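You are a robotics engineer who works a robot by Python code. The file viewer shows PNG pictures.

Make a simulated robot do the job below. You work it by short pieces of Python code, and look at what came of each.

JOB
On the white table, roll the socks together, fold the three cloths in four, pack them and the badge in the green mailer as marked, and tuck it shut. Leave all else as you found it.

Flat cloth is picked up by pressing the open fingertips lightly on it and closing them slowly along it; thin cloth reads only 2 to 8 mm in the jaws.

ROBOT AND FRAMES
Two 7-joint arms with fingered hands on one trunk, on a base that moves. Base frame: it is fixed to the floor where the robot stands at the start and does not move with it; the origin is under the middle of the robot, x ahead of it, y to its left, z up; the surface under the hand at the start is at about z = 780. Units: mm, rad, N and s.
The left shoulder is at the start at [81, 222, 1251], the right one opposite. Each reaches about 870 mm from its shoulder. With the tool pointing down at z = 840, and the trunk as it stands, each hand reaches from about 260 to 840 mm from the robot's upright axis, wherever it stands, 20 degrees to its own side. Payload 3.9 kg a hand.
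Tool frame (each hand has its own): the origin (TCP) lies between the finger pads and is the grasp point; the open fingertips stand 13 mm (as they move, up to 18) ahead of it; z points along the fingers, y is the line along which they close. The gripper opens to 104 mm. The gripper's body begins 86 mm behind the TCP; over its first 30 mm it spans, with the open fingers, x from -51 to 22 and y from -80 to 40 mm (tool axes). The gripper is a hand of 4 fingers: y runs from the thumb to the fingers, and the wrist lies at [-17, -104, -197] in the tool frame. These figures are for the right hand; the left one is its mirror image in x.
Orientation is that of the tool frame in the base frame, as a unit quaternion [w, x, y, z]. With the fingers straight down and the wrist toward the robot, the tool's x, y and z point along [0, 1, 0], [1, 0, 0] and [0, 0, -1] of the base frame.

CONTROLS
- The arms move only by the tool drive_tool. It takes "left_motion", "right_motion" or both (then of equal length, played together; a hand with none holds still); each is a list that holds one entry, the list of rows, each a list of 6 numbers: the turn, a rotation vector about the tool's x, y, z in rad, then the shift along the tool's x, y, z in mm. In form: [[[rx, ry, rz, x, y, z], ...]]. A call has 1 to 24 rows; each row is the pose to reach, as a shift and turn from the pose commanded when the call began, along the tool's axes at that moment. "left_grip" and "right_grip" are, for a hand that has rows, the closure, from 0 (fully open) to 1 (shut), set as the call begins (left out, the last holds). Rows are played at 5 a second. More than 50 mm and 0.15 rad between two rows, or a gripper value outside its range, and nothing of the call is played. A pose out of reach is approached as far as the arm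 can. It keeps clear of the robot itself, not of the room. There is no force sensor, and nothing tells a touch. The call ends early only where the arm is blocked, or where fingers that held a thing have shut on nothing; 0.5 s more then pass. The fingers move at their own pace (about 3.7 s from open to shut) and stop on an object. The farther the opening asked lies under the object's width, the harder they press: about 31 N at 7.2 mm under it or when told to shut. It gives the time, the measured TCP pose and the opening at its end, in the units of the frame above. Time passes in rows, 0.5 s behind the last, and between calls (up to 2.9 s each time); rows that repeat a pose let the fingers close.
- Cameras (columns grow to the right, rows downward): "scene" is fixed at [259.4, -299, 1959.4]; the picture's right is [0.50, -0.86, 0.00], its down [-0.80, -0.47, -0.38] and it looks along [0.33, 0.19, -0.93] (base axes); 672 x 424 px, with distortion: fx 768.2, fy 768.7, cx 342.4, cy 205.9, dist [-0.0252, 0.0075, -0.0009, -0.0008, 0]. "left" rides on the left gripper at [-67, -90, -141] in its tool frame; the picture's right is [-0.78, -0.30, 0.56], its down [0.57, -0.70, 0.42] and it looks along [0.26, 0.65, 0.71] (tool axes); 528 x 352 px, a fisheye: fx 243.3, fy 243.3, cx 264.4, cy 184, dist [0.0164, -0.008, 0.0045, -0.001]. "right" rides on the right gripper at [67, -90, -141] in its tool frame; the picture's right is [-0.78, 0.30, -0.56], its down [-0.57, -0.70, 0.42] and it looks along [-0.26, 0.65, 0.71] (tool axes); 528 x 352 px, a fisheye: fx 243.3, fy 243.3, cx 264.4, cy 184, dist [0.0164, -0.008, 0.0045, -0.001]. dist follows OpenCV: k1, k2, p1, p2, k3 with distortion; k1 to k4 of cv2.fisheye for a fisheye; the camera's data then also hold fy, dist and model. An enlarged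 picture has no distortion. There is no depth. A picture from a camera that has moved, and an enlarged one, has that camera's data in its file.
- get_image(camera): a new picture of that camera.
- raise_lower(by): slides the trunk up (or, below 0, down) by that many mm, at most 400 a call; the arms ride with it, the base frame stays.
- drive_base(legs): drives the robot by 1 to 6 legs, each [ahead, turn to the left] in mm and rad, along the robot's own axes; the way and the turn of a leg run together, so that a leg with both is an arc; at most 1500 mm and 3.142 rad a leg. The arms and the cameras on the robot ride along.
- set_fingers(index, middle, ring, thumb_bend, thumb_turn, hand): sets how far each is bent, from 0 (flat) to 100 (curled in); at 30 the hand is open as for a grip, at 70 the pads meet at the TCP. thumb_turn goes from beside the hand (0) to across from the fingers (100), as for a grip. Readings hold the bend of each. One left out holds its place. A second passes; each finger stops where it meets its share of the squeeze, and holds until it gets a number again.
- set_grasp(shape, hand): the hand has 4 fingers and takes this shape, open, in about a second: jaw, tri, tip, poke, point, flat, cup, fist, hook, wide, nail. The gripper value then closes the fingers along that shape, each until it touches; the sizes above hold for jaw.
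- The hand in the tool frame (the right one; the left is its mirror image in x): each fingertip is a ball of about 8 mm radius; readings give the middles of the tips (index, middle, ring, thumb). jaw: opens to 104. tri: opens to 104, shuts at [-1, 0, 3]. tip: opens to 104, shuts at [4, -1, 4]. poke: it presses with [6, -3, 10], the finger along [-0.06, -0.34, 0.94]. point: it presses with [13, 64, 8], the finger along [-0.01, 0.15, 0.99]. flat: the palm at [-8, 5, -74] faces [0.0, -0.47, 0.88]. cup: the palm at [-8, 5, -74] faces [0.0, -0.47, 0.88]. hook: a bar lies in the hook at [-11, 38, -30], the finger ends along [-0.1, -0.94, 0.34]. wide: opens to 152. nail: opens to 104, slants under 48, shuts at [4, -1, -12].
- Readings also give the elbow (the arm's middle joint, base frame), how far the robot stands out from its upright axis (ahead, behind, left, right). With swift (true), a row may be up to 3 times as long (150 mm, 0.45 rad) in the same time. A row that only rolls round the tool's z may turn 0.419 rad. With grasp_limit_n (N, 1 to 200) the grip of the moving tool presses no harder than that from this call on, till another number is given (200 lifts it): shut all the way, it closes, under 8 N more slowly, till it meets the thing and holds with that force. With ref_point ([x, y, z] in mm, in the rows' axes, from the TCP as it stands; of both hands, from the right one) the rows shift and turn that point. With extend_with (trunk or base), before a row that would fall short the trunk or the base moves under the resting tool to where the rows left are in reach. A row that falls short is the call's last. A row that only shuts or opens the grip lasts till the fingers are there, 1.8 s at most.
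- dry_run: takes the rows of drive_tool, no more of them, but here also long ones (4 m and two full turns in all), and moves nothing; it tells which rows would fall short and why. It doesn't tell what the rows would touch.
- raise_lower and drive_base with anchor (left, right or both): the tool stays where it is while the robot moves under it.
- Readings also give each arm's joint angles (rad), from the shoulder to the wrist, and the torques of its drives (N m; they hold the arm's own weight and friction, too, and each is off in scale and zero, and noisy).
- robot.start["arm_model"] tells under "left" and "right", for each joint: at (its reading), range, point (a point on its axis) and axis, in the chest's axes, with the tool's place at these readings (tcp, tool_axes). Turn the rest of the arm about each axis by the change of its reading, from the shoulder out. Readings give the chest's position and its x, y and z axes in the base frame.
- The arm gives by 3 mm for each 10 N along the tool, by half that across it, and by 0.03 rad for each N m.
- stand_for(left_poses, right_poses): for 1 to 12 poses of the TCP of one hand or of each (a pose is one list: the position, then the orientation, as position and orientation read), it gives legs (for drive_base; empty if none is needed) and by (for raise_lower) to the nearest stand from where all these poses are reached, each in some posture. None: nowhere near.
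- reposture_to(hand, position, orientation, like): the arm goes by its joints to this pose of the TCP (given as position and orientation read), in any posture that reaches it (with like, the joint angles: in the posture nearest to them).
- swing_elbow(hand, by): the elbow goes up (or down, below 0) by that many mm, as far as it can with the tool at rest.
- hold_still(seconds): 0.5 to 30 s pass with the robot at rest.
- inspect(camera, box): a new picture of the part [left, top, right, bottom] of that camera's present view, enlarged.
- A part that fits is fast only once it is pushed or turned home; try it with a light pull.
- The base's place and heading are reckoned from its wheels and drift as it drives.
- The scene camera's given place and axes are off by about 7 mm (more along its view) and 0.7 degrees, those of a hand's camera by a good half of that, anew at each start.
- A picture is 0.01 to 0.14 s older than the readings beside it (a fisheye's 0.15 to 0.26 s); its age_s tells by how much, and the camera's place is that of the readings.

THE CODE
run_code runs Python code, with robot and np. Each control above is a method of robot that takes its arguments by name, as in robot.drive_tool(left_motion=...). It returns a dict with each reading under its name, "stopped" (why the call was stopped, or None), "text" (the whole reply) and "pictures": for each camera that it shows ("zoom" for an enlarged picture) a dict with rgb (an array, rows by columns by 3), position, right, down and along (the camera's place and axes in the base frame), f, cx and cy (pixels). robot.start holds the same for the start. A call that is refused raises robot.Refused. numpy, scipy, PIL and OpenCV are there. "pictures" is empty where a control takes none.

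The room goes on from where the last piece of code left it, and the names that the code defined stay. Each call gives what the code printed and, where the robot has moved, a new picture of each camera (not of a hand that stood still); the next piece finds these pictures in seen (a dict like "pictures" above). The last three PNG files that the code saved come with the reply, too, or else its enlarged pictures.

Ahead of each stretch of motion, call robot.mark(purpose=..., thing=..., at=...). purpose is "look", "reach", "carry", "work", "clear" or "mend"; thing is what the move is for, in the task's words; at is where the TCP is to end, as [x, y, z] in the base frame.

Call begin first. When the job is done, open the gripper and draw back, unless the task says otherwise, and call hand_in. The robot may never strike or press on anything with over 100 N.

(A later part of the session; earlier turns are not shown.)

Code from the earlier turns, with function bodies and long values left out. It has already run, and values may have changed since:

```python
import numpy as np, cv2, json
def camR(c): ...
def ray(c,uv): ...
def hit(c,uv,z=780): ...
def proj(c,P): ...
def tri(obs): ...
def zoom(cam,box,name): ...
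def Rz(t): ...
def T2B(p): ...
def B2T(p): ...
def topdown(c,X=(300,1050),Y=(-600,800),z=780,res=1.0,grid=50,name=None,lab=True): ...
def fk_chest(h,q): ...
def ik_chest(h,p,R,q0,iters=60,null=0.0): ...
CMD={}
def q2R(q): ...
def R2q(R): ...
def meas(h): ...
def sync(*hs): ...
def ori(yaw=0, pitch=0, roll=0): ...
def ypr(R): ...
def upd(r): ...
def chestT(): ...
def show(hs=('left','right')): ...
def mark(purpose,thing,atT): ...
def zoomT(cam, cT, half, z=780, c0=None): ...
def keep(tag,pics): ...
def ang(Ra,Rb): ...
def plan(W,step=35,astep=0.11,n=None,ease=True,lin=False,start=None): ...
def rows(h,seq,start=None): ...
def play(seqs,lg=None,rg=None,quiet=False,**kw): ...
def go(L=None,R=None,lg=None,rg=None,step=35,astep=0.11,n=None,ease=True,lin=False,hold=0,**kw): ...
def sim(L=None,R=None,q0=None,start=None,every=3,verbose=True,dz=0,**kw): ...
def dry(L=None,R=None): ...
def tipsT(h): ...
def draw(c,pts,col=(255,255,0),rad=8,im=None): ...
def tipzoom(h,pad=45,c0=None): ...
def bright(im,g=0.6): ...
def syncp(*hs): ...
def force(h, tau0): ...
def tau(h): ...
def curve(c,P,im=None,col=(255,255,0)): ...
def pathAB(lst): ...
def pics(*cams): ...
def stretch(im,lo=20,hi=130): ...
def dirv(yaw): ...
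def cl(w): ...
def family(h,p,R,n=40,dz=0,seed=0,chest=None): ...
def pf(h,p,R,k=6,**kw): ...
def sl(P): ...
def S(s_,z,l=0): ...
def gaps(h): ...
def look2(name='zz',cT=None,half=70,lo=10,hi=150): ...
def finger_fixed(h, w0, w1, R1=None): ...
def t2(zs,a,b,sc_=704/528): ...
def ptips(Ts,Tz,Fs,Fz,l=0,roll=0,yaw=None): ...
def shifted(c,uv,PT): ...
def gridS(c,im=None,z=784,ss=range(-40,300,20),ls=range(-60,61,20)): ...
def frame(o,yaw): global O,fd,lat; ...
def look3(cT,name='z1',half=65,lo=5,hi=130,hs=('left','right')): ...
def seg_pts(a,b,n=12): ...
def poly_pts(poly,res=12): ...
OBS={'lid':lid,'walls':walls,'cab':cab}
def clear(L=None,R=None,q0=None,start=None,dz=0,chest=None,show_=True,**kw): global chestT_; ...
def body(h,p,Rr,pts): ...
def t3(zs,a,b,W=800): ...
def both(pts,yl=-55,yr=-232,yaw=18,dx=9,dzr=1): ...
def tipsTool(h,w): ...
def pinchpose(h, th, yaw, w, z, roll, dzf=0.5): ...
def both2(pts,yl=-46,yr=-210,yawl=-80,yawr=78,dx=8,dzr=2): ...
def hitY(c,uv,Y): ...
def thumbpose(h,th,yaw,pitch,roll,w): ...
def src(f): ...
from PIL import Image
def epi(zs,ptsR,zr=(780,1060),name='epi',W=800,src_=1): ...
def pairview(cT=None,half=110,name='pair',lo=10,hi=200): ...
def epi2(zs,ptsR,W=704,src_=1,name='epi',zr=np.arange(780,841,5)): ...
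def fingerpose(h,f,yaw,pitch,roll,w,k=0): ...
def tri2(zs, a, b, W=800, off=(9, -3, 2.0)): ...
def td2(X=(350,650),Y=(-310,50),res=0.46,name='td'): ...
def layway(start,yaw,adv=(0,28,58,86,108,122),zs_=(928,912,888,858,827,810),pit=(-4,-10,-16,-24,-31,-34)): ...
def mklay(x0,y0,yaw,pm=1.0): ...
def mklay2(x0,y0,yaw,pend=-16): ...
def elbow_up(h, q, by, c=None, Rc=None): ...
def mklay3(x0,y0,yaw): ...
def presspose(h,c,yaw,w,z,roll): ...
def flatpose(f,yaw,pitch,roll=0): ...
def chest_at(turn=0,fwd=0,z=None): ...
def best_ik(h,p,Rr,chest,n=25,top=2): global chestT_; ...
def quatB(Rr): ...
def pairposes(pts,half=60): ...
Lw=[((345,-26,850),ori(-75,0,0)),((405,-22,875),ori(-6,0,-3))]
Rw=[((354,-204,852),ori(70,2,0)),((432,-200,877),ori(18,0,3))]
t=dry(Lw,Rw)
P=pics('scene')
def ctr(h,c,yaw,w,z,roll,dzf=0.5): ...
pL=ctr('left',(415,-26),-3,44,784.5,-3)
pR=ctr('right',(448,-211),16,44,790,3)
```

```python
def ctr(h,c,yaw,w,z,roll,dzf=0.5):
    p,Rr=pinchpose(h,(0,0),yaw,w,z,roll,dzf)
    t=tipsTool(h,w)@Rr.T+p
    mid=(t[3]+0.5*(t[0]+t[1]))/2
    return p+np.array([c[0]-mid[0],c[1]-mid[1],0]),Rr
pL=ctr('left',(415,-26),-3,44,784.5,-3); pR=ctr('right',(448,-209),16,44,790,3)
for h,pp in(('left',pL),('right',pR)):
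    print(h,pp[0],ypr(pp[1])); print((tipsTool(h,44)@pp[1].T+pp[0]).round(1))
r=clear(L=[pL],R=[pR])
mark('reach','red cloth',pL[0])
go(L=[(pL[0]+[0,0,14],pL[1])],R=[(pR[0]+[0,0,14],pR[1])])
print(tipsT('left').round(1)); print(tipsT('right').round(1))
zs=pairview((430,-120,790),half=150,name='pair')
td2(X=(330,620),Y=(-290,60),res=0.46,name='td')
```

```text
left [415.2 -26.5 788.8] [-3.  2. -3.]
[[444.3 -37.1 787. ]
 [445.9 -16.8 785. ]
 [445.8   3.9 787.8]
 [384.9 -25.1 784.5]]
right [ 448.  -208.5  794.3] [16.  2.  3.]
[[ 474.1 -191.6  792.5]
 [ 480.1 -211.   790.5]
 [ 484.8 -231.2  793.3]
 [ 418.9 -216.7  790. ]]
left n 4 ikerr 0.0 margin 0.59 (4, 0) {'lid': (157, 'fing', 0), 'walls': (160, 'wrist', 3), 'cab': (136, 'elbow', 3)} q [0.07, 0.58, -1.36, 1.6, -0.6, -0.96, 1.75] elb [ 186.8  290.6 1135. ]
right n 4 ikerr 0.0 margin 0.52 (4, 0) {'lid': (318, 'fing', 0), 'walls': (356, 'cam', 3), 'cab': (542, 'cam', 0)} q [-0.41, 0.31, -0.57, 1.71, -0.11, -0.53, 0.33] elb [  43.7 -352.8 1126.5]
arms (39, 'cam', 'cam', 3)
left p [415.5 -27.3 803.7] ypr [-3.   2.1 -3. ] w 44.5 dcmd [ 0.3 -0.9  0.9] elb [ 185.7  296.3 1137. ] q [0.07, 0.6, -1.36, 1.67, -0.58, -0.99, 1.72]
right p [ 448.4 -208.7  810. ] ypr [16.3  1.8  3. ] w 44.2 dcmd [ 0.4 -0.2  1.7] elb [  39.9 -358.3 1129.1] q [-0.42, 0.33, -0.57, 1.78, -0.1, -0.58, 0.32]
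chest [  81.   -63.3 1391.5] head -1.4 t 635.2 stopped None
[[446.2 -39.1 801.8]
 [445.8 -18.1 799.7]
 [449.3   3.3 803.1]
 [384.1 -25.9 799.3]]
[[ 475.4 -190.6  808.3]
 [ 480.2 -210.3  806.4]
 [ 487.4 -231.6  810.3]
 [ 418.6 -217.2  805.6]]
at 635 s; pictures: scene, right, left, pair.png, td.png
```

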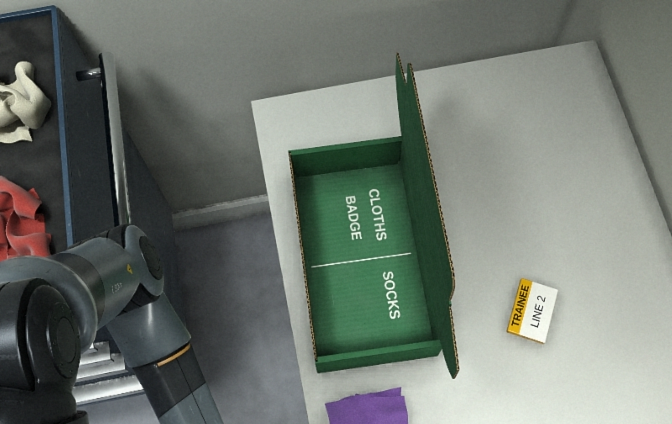

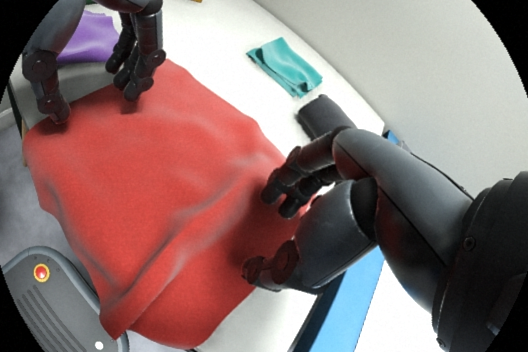

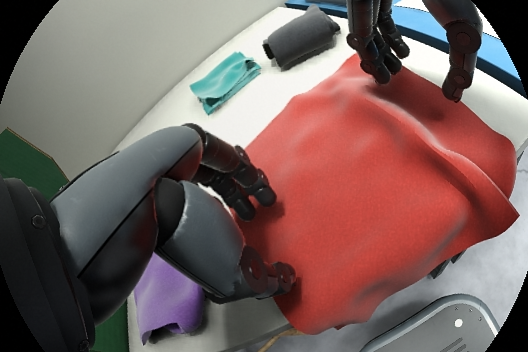

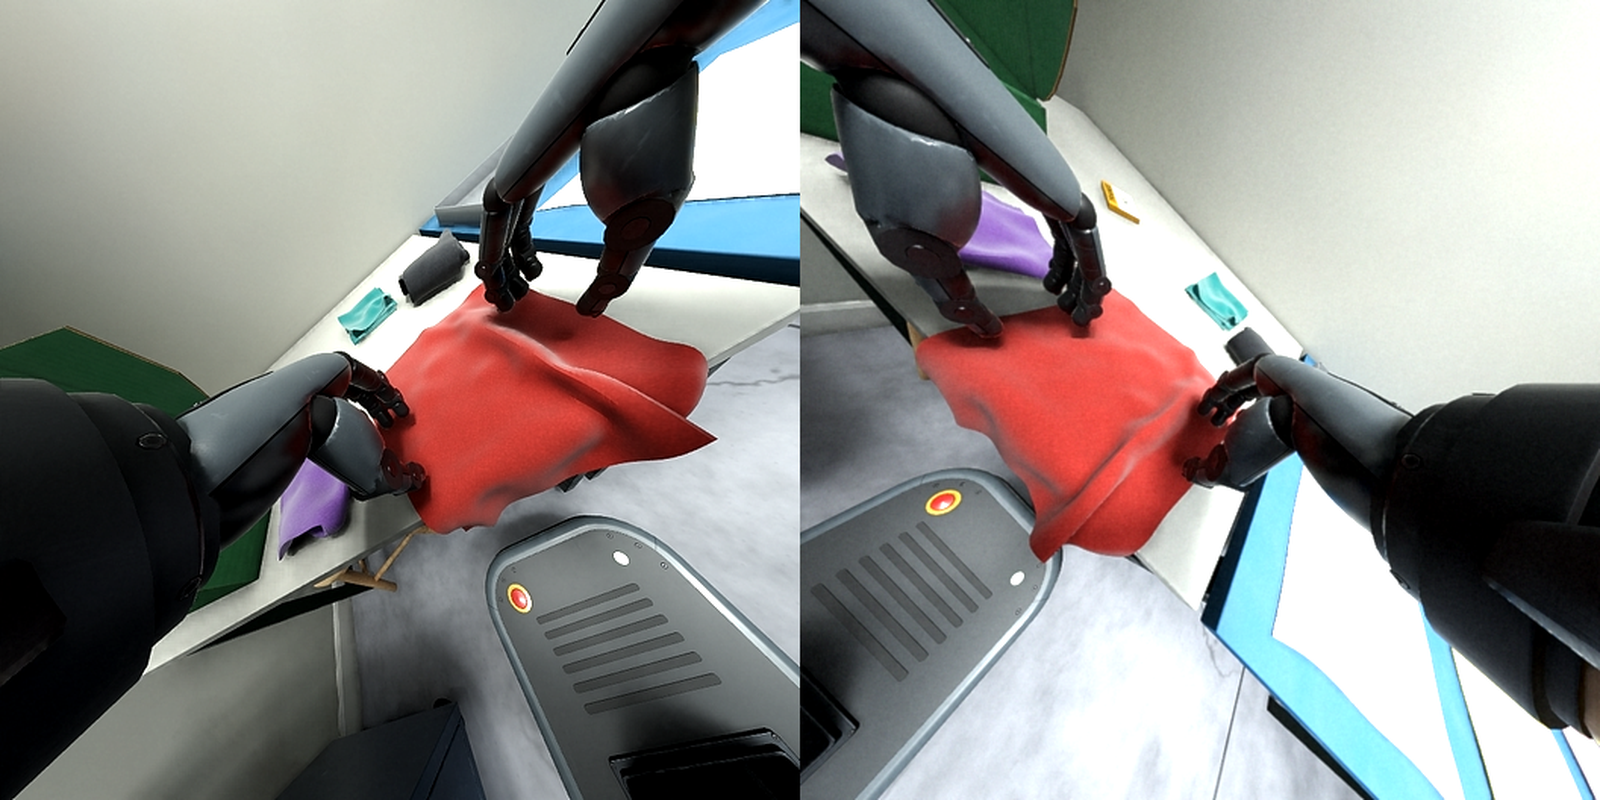

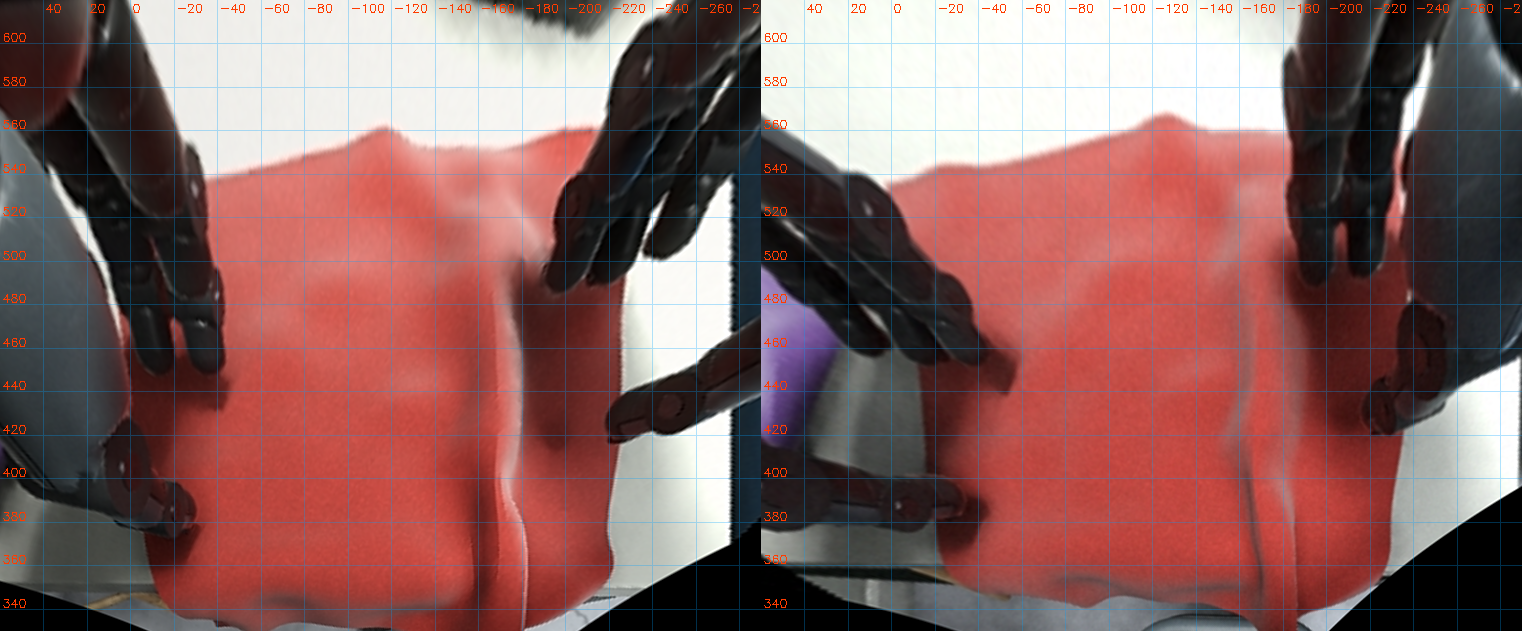

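```python
pL=ctr('left',(412,-27),-3,44,785,-3); pR=ctr('right',(444,-209),16,44,790,3)
mark('reach','red cloth',pL[0])
go(L=[pL],R=[pR],n=2)
print(tipsT('left').round(1)); print(tipsT('right').round(1))
```

```text
left p [411.7 -29.5 792.2] ypr [-3.   2.  -3.3] w 44.5 dcmd [-0.4 -2.   2.9] elb [ 184.   291.4 1134. ] q [0.06, 0.58, -1.36, 1.62, -0.6, -0.97, 1.74]
right p [ 444.2 -209.   796.2] ypr [16.3  1.7  2.9] w 44.2 dcmd [ 0.1 -0.5  1.9] elb [  41.  -353.8 1126.8] q [-0.42, 0.31, -0.57, 1.73, -0.11, -0.54, 0.32]
chest [  80.8  -63.1 1391.5] head -1.4 t 636.0 stopped None
[[442.4 -41.3 790.3]
 [442.  -20.2 788.1]
 [445.5   1.1 791.4]
 [380.4 -28.5 788. ]]
[[ 471.1 -190.9  794.4]
 [ 476.  -210.5  792.6]
 [ 483.2 -231.9  796.5]
 [ 414.4 -217.5  791.8]]
at 636 s; pictures: scene, right, left
```

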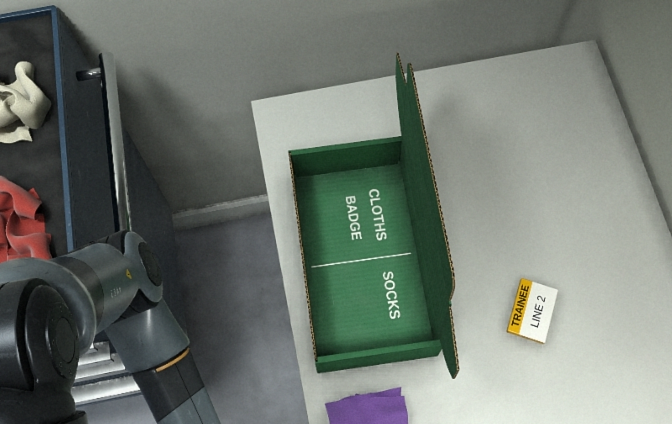

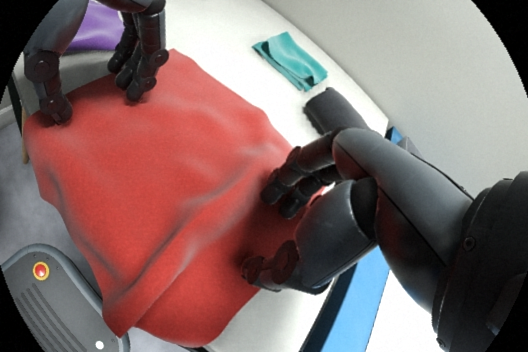

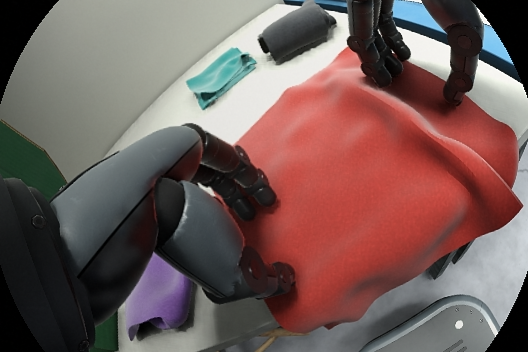

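```python
pR=ctr('right',(444,-209),16,44,787.5,3); pL=ctr('left',(412,-27),-3,44,784.5,-3)
go(L=[pL],R=[pR],n=1)
print(tipsT('left').round(1)); print(tipsT('right').round(1))
```

```text
left p [411.9 -29.5 792.1] ypr [-3.   1.9 -3.3] w 44.8 dcmd [-0.3 -2.   3.3] elb [ 184.9  290.4 1134.1] q [0.06, 0.58, -1.36, 1.62, -0.6, -0.97, 1.74]
right p [ 444.2 -209.1  794.1] ypr [16.3  1.9  2.9] w 44.2 dcmd [ 0.2 -0.6  2.3] elb [  41.  -353.8 1126.8] q [-0.42, 0.31, -0.57, 1.72, -0.11, -0.54, 0.32]
chest [  80.7  -63.2 1391.4] head -1.4 t 636.6 stopped None
[[442.6 -41.3 790.1]
 [442.1 -20.2 787.9]
 [445.7   1.1 791.2]
 [380.5 -28.5 788. ]]
[[ 471.2 -190.9  792.4]
 [ 476.1 -210.6  790.5]
 [ 483.2 -232.   794.4]
 [ 414.5 -217.6  789.6]]
at 637 s; pictures: scene
```

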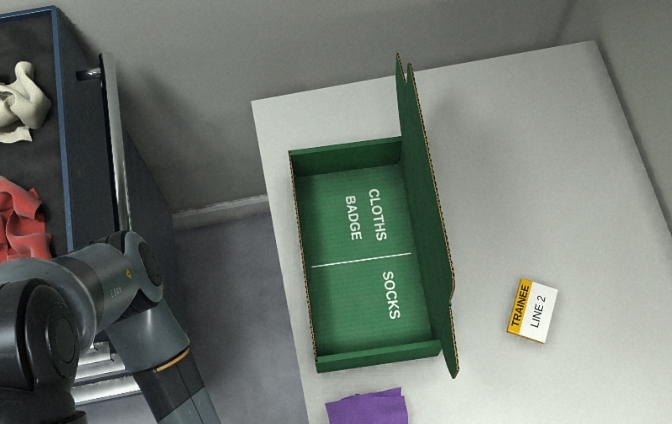

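```python
pR=ctr('right',(444,-209),16,44,785.5,3)
go(R=[pR],n=1)
print(tipsT('right').round(1))
d=(meas('right')[0]-CMD['right'][0])[2]
if d>3.1:
    mark('work','red cloth',pL[0])
    go(L=[pL],R=[pR],n=1,hold=8,lg=1.0,rg=1.0,grasp_limit_n=12)
    print(gaps('left'),gaps('right'))
    zs=pairview((430,-120,800),half=150,name='pair')
```

```text
right p [ 444.4 -208.8  793.6] ypr [16.3  1.7  2.9] w 44.5 dcmd [ 0.3 -0.3  3.8] elb [  41.4 -353.2 1126.8] q [-0.42, 0.31, -0.57, 1.71, -0.11, -0.54, 0.32]
chest [  80.2  -63.  1391.6] head -1.4 t 637.2 stopped None
[[ 471.3 -190.6  791.8]
 [ 476.2 -210.3  790. ]
 [ 483.4 -231.7  793.9]
 [ 413.2 -217.4  789.6]]
left p [412.2 -29.2 792.5] ypr [-3.   2.2 -3.2] w 0.0 dcmd [ 0.  -1.8  3.7] elb [ 184.7  290.6 1133.9] q [0.06, 0.58, -1.36, 1.62, -0.61, -0.97, 1.74]
right p [ 444.9 -208.2  793.9] ypr [16.3  1.9  2.7] w 0.0 dcmd [0.9 0.3 4.1] elb [  41.4 -353.2 1126.8] q [-0.42, 0.31, -0.57, 1.71, -0.11, -0.53, 0.32]
chest [  80.3  -63.  1391.4] head -1.4 t 641.4 stopped None
[-0.3 -0.2 14.7] [ 1.4  3.9 16.1]
at 641 s; pictures: scene, right, left, pair.png
```

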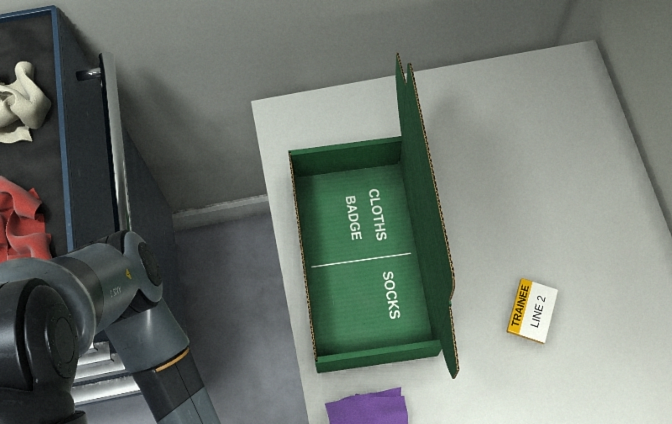

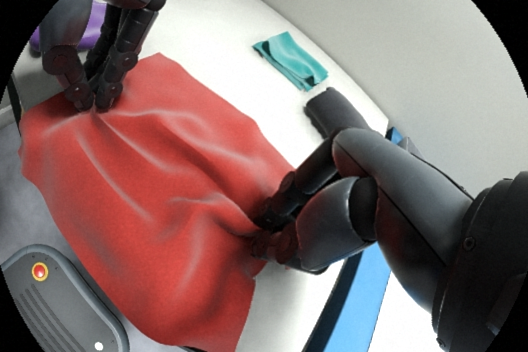

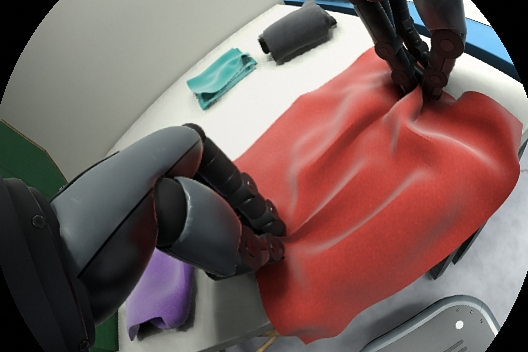

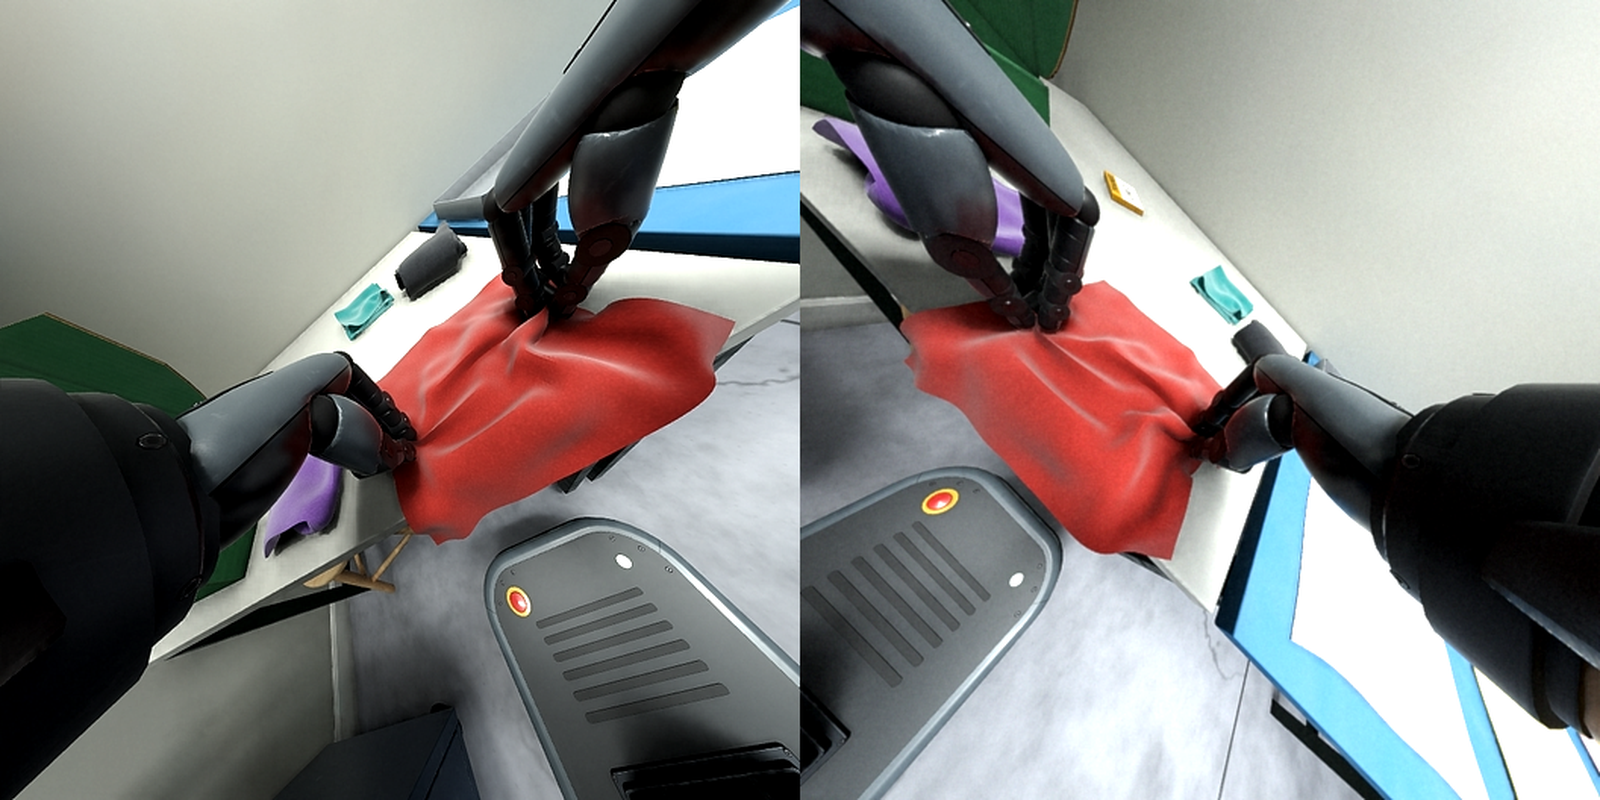

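```python
mark('work','red cloth',(418,-20,935))
go(L=[((413,-24,815),ori(-3,1,-2)),((416,-20,850),ori(-4,0,-1))],R=[((443,-211,818),ori(16,1,2)),((440,-214,852),ori(15,0,1))])
print(gaps('left'),gaps('right'))
zs=pairview((430,-120,820),half=150,name='pair')
```

```text
left p [415.9 -20.9 852.1] ypr [-4.   0.2 -1.2] w 0.0 dcmd [-0.1 -0.9  2.1] elb [ 191.1  314.1 1148.9] q [0.08, 0.67, -1.34, 1.88, -0.46, -1.12, 1.57]
right p [ 439.3 -213.4  853.6] ypr [15.   0.2  1.1] w 0.0 dcmd [-0.7  0.6  1.6] elb [  23.1 -361.9 1135.9] q [-0.48, 0.35, -0.57, 1.95, -0.14, -0.74, 0.33]
chest [  80.7  -62.8 1391.4] head -1.4 t 642.3 stopped None
[-0.3  1.6 14.7] [ 1.4  3.9 16.1]
at 642 s; pictures: scene, right, left, pair.png
```

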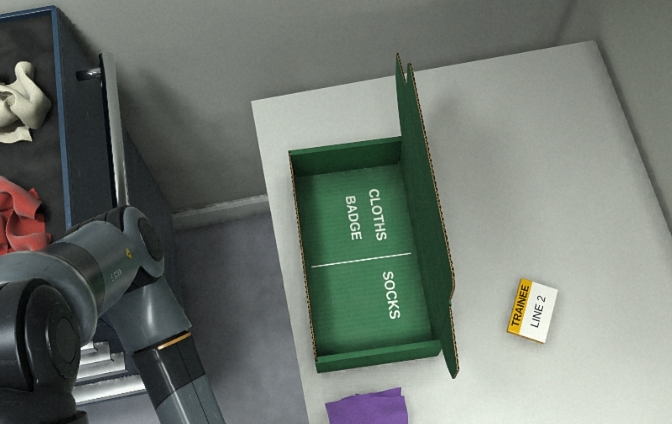

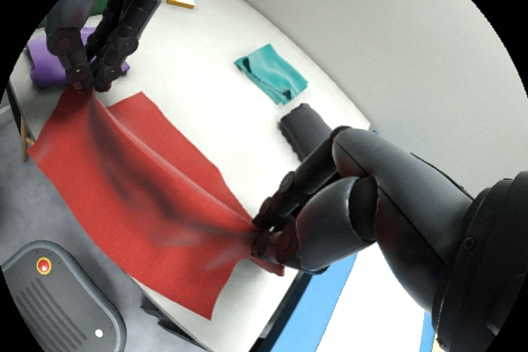

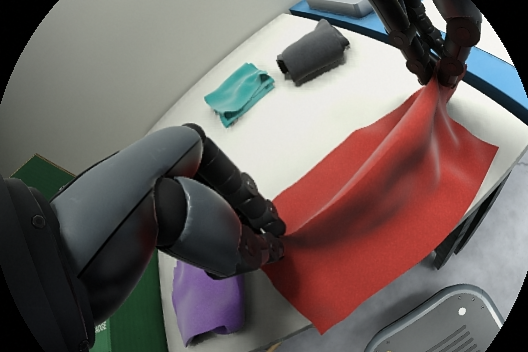

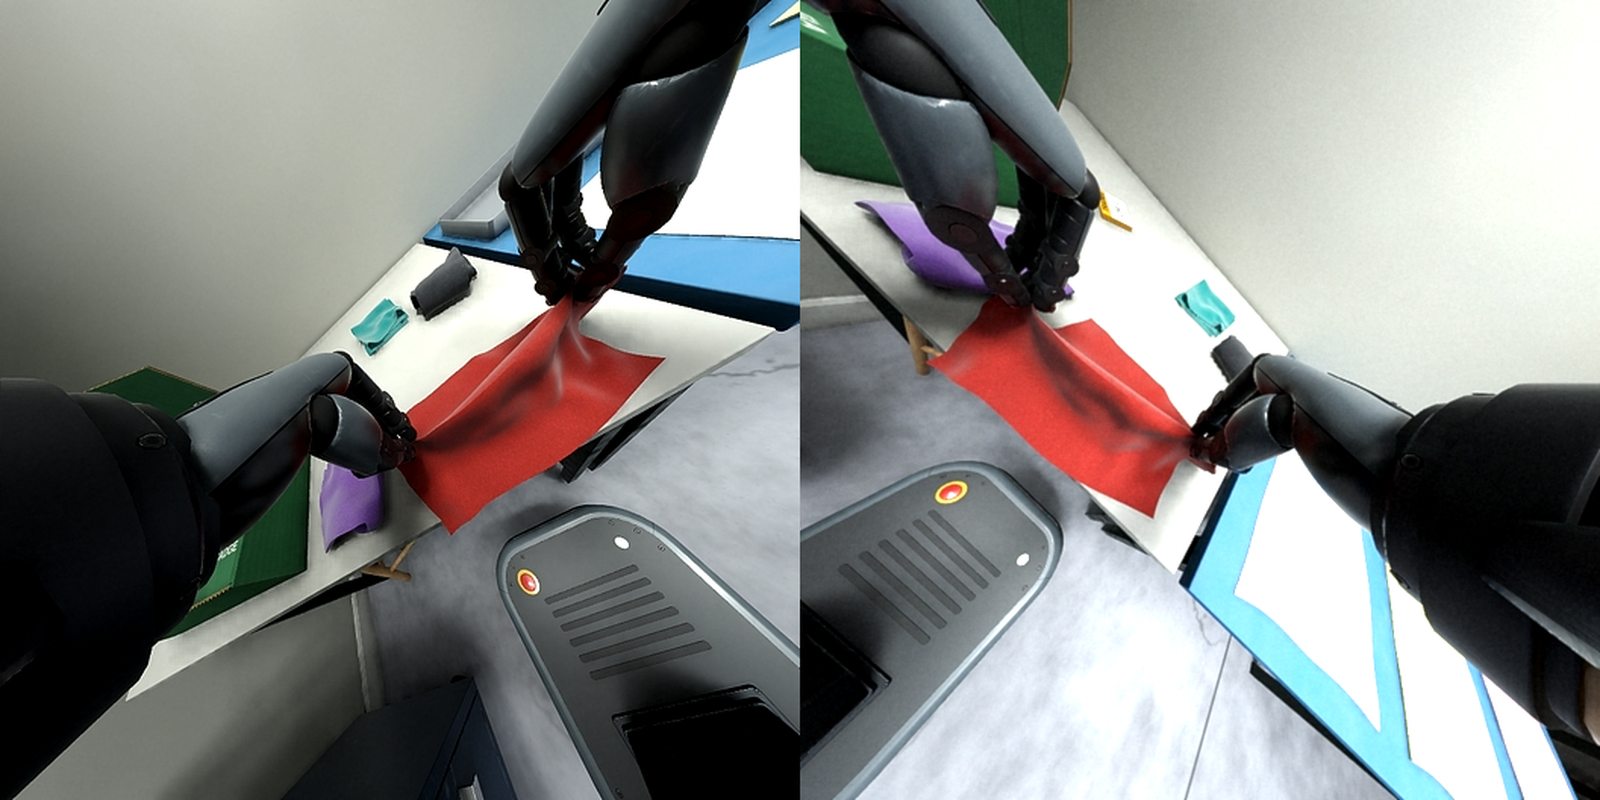

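```python
Lw=[((419,-18,895),ori(-6,0,0)),((420,-17,928),ori(-7,0,0))]; Rw=[((437,-216,897),ori(13,0,0)),((434,-217,930),ori(12,0,0))]
r=clear(L=Lw,R=Rw)
mark('work','red cloth',Lw[-1][0])
go(L=Lw,R=Rw,step=28)
print(gaps('left'),gaps('right'))
zs=pairview((425,-120,850),half=150,name='pair')
```

```text
left n 4 ikerr 0.0 margin 0.37 (4, 3) {'lid': (136, 'fing', 3), 'walls': (170, 'fing', 0), 'cab': (150, 'elbow', 0)} q [0.11, 0.76, -1.31, 2.15, -0.36, -1.28, 1.41] elb [ 200.5  335.  1164.5]
right n 4 ikerr 0.2 margin 0.3 (4, 3) {'lid': (327, 'fing', 1), 'walls': (373, 'cam', 0), 'cab': (545, 'cam', 1)} q [-0.54, 0.36, -0.57, 2.21, -0.18, -0.95, 0.35] elb [   5.8 -361.8 1145. ]
arms (37, 'cam', 'cam', 1)
left p [419.7 -18.5 930. ] ypr [-6.8 -0.1 -0.4] w 0.0 dcmd [-0.3 -1.5  2. ] elb [ 201.1  334.7 1165. ] q [0.12, 0.76, -1.31, 2.15, -0.35, -1.28, 1.42]
right p [ 434.  -215.7  932.1] ypr [12.   0.4  0.2] w 0.0 dcmd [-0.   1.3  2.1] elb [   5.3 -361.1 1145.9] q [-0.54, 0.36, -0.58, 2.22, -0.18, -0.95, 0.35]
chest [  80.8  -63.  1391.8] head -1.4 t 643.6 stopped None
[-1.7  0.3 14.2] [-0.4  2.5 15.5]
at 644 s; pictures: scene, right, left, pair.png
```

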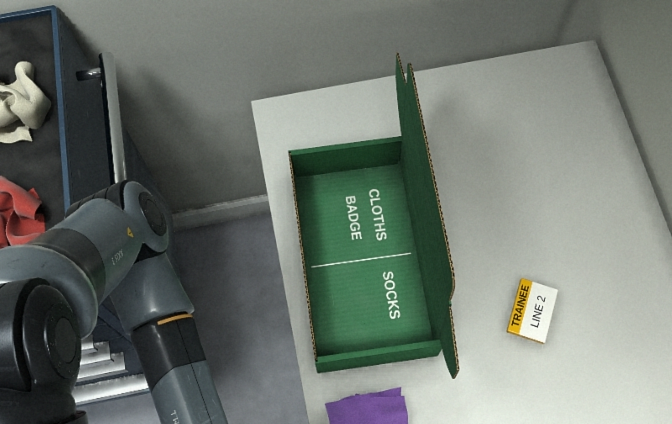

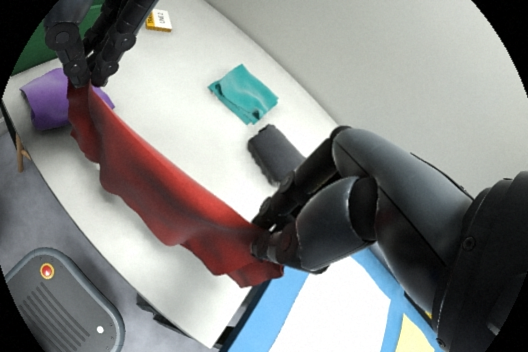

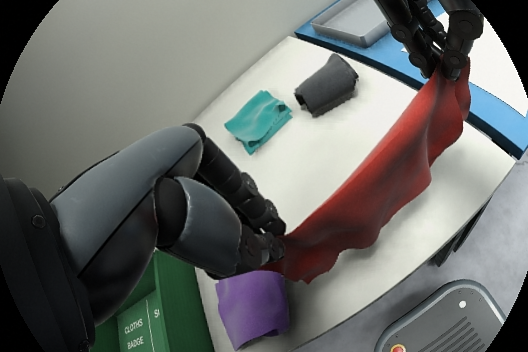

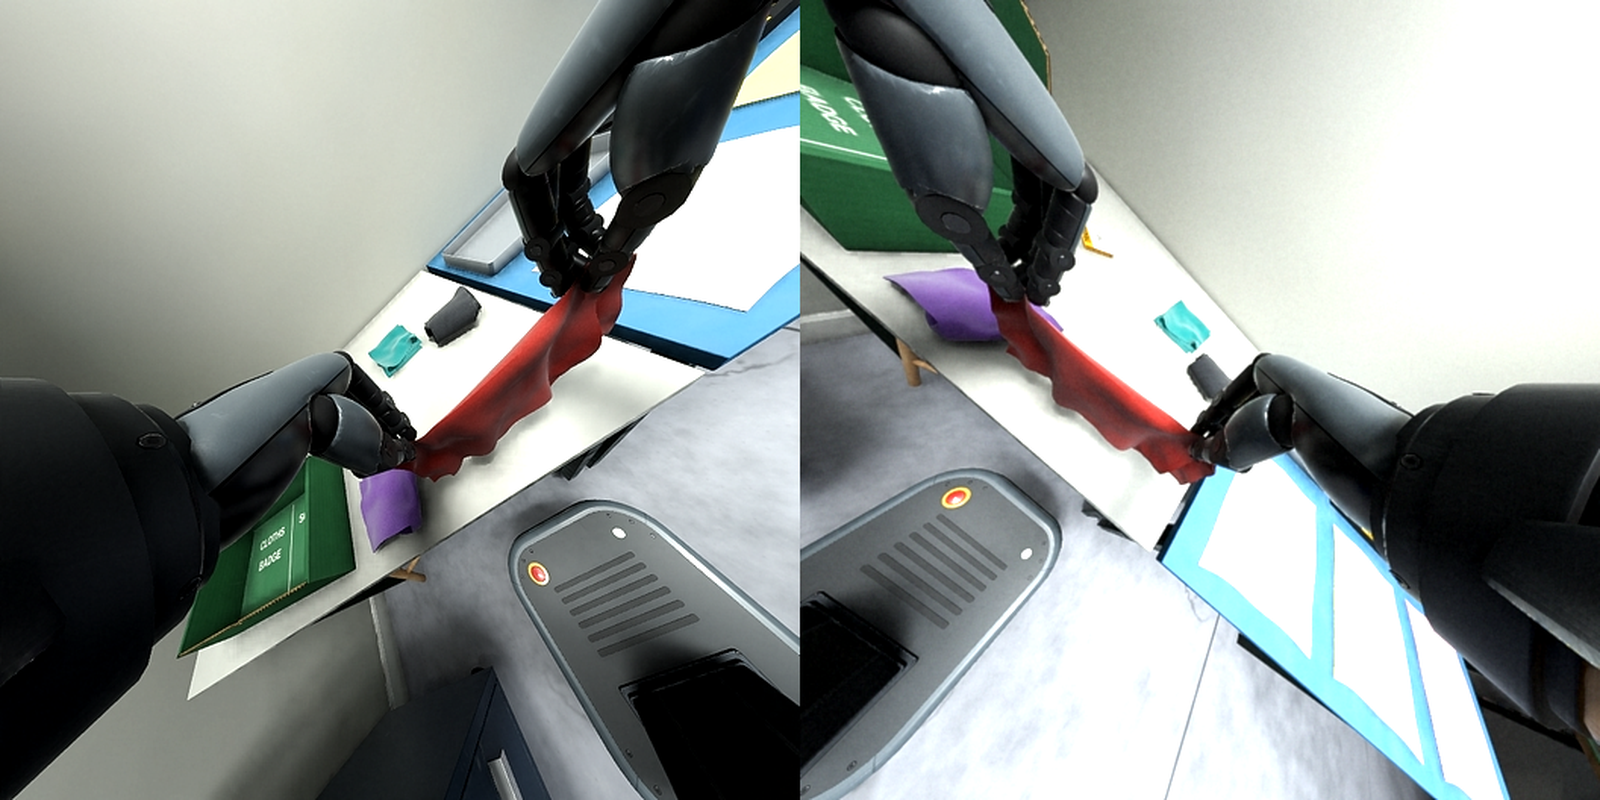

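```python
zs=pairview((425,-120,850),half=110,name='pair',lo=5,hi=170)
zl=look3((425,-120,850),name='z1',half=110,lo=5,hi=170)
```

```text
at 646 s; pictures: pair.png, z1.png
```

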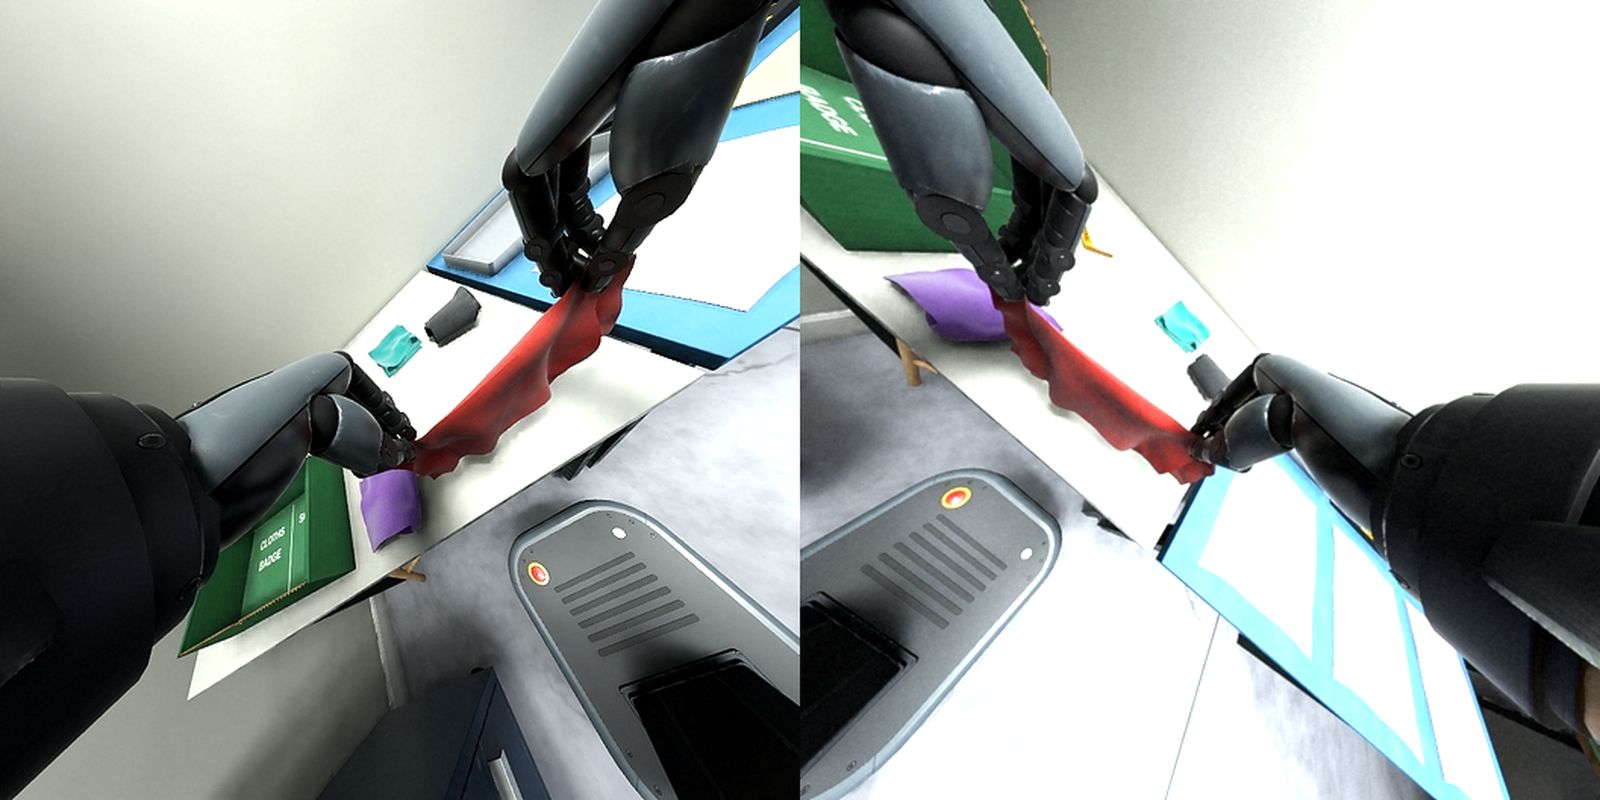

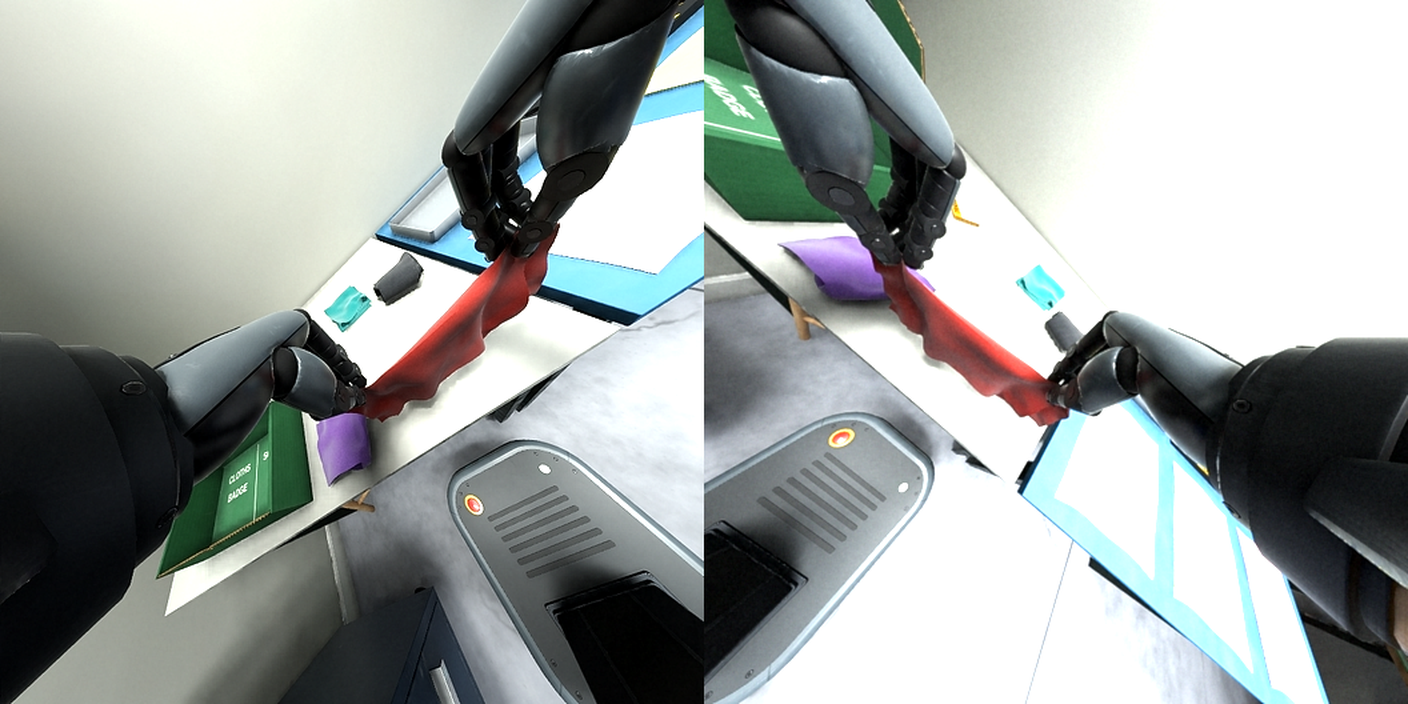

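```python
def boxpair(bl,br,name='pair',lo=5,hi=170):
    out=[robot.inspect(camera='left',box=bl)['pictures']['zoom'],robot.inspect(camera='right',box=br)['pictures']['zoom']]
    Image.fromarray(np.hstack([stretch(z['rgb'],lo,hi) for z in out])).resize((1600,800),Image.LANCZOS).save(name+'.png'); return out
for a,b in [((487,453),(1060,404)),((551,396),(1122,449)),((452,473),(1030,374)),((600,345),(1160,474)),((437,479),(1012,345))]:
    print(tri2(zs,a,b))
zs2=boxpair([260,50,490,300],[55,75,295,300])
```

```text
(array([407.9, -67.7, 779.5]), array([2., 2.]))
(array([ 407.9, -170.3,  811.6]), array([1.5, 1.5]))
(array([416.5,  -5.9, 766.7]), array([0.6, 0.6]))
(array([ 404. , -221.7,  852.1]), array([0.6, 0.6]))
(array([406.2,   2.5, 825. ]), array([3.1, 3.1]))
at 646 s; pictures: pair.png
```

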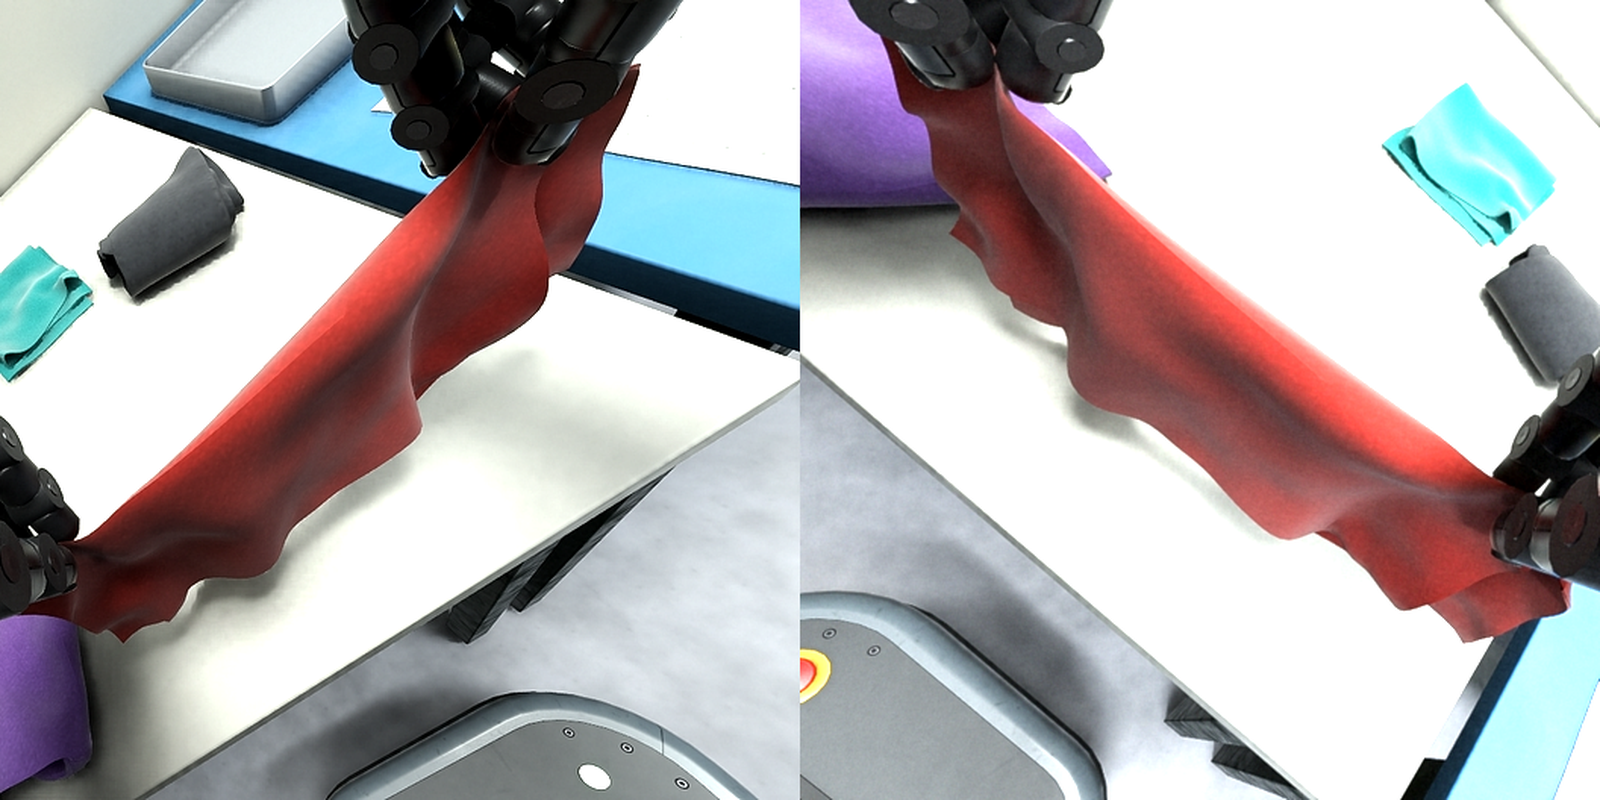

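```python
lay=[(18,912,-2),(48,899,-6),(78,874,-10),(108,843,-14),(131,817,-17),(139,806,-17)]
Lw=[((420+a,-17,z),ori(-7,p,0)) for a,z,p in lay]
Rw=[((434+a*0.965,-217,z+1),ori(12,p,0)) for a,z,p in lay]
r=clear(L=Lw,R=Rw,step=24)
t=dry(L=Lw,R=Rw)
```

```text
left n 9 ikerr 0.0 margin 0.41 (4, 0) {'lid': (68, 'fore2', 8), 'walls': (164, 'palm', 8), 'cab': (171, 'elbow', 0)} q [0.47, 0.47, -1.22, 1.41, 0.3, -1.01, 1.13] elb [ 306.9  248.4 1157.1]
right n 9 ikerr 0.0 margin 0.35 (4, 0) {'lid': (265, 'cam', 8), 'walls': (345, 'cam', 8), 'cab': (552, 'cam', 0)} q [0.11, 0.2, -0.52, 1.39, 0.13, -1.05, 0.3] elb [ 204.4 -331.7 1110.4]
arms (23, 'cam', 'cam', 8)
every row is in reach
left fingertips at the last pose, as now bent (base frame): [[352.0, -436.0, 803.0], [366.0, -425.0, 802.0], [381.0, -415.0, 807.0], [352.0, -422.0, 807.0]]
right fingertips at the last pose, as now bent (base frame): [[219.0, -565.0, 804.0], [208.0, -579.0, 803.0], [196.0, -593.0, 809.0], [204.0, -562.0, 808.0]]
at 646 s; pictures: scene
```

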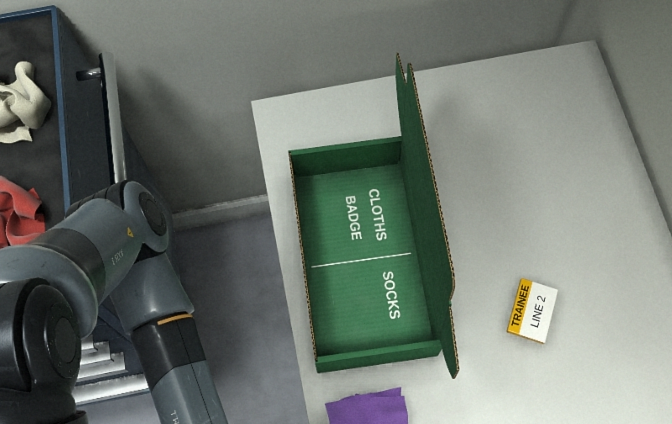

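```python
Lw=[((420+a,-17,z),ori(-7+p*0.12,p,0)) for a,z,p in lay]
Rw=[((434+a*0.965,-217,z+1),ori(12-p*0.12,p,0)) for a,z,p in lay]
mark('work','red cloth',Lw[-1][0])
go(L=Lw,R=Rw,step=24)
print(gaps('left'),gaps('right'))
td2(X=(360,640),Y=(-290,60),res=0.46,name='td')
zs=pairview((500,-120,790),half=120,name='pair',lo=5,hi=190)
```

```text
left p [558.5 -19.7 808. ] ypr [ -9.1 -17.   -0.3] w 0.0 dcmd [-0.5 -2.7  2. ] elb [ 306.2  248.  1156. ] q [0.46, 0.47, -1.21, 1.42, 0.31, -1.0, 1.08]
right p [ 568.1 -215.7  809.4] ypr [ 13.8 -17.   -0. ] w 0.0 dcmd [-0.   1.3  2.4] elb [ 205.4 -333.7 1110.9] q [0.12, 0.21, -0.52, 1.4, 0.15, -1.06, 0.27]
chest [  81.   -63.  1391.7] head -1.4 t 648.7 stopped None
[-1.7  0.3 14.2] [ 0.8  2.1 16. ]
at 649 s; pictures: scene, right, left, td.png, pair.png
```

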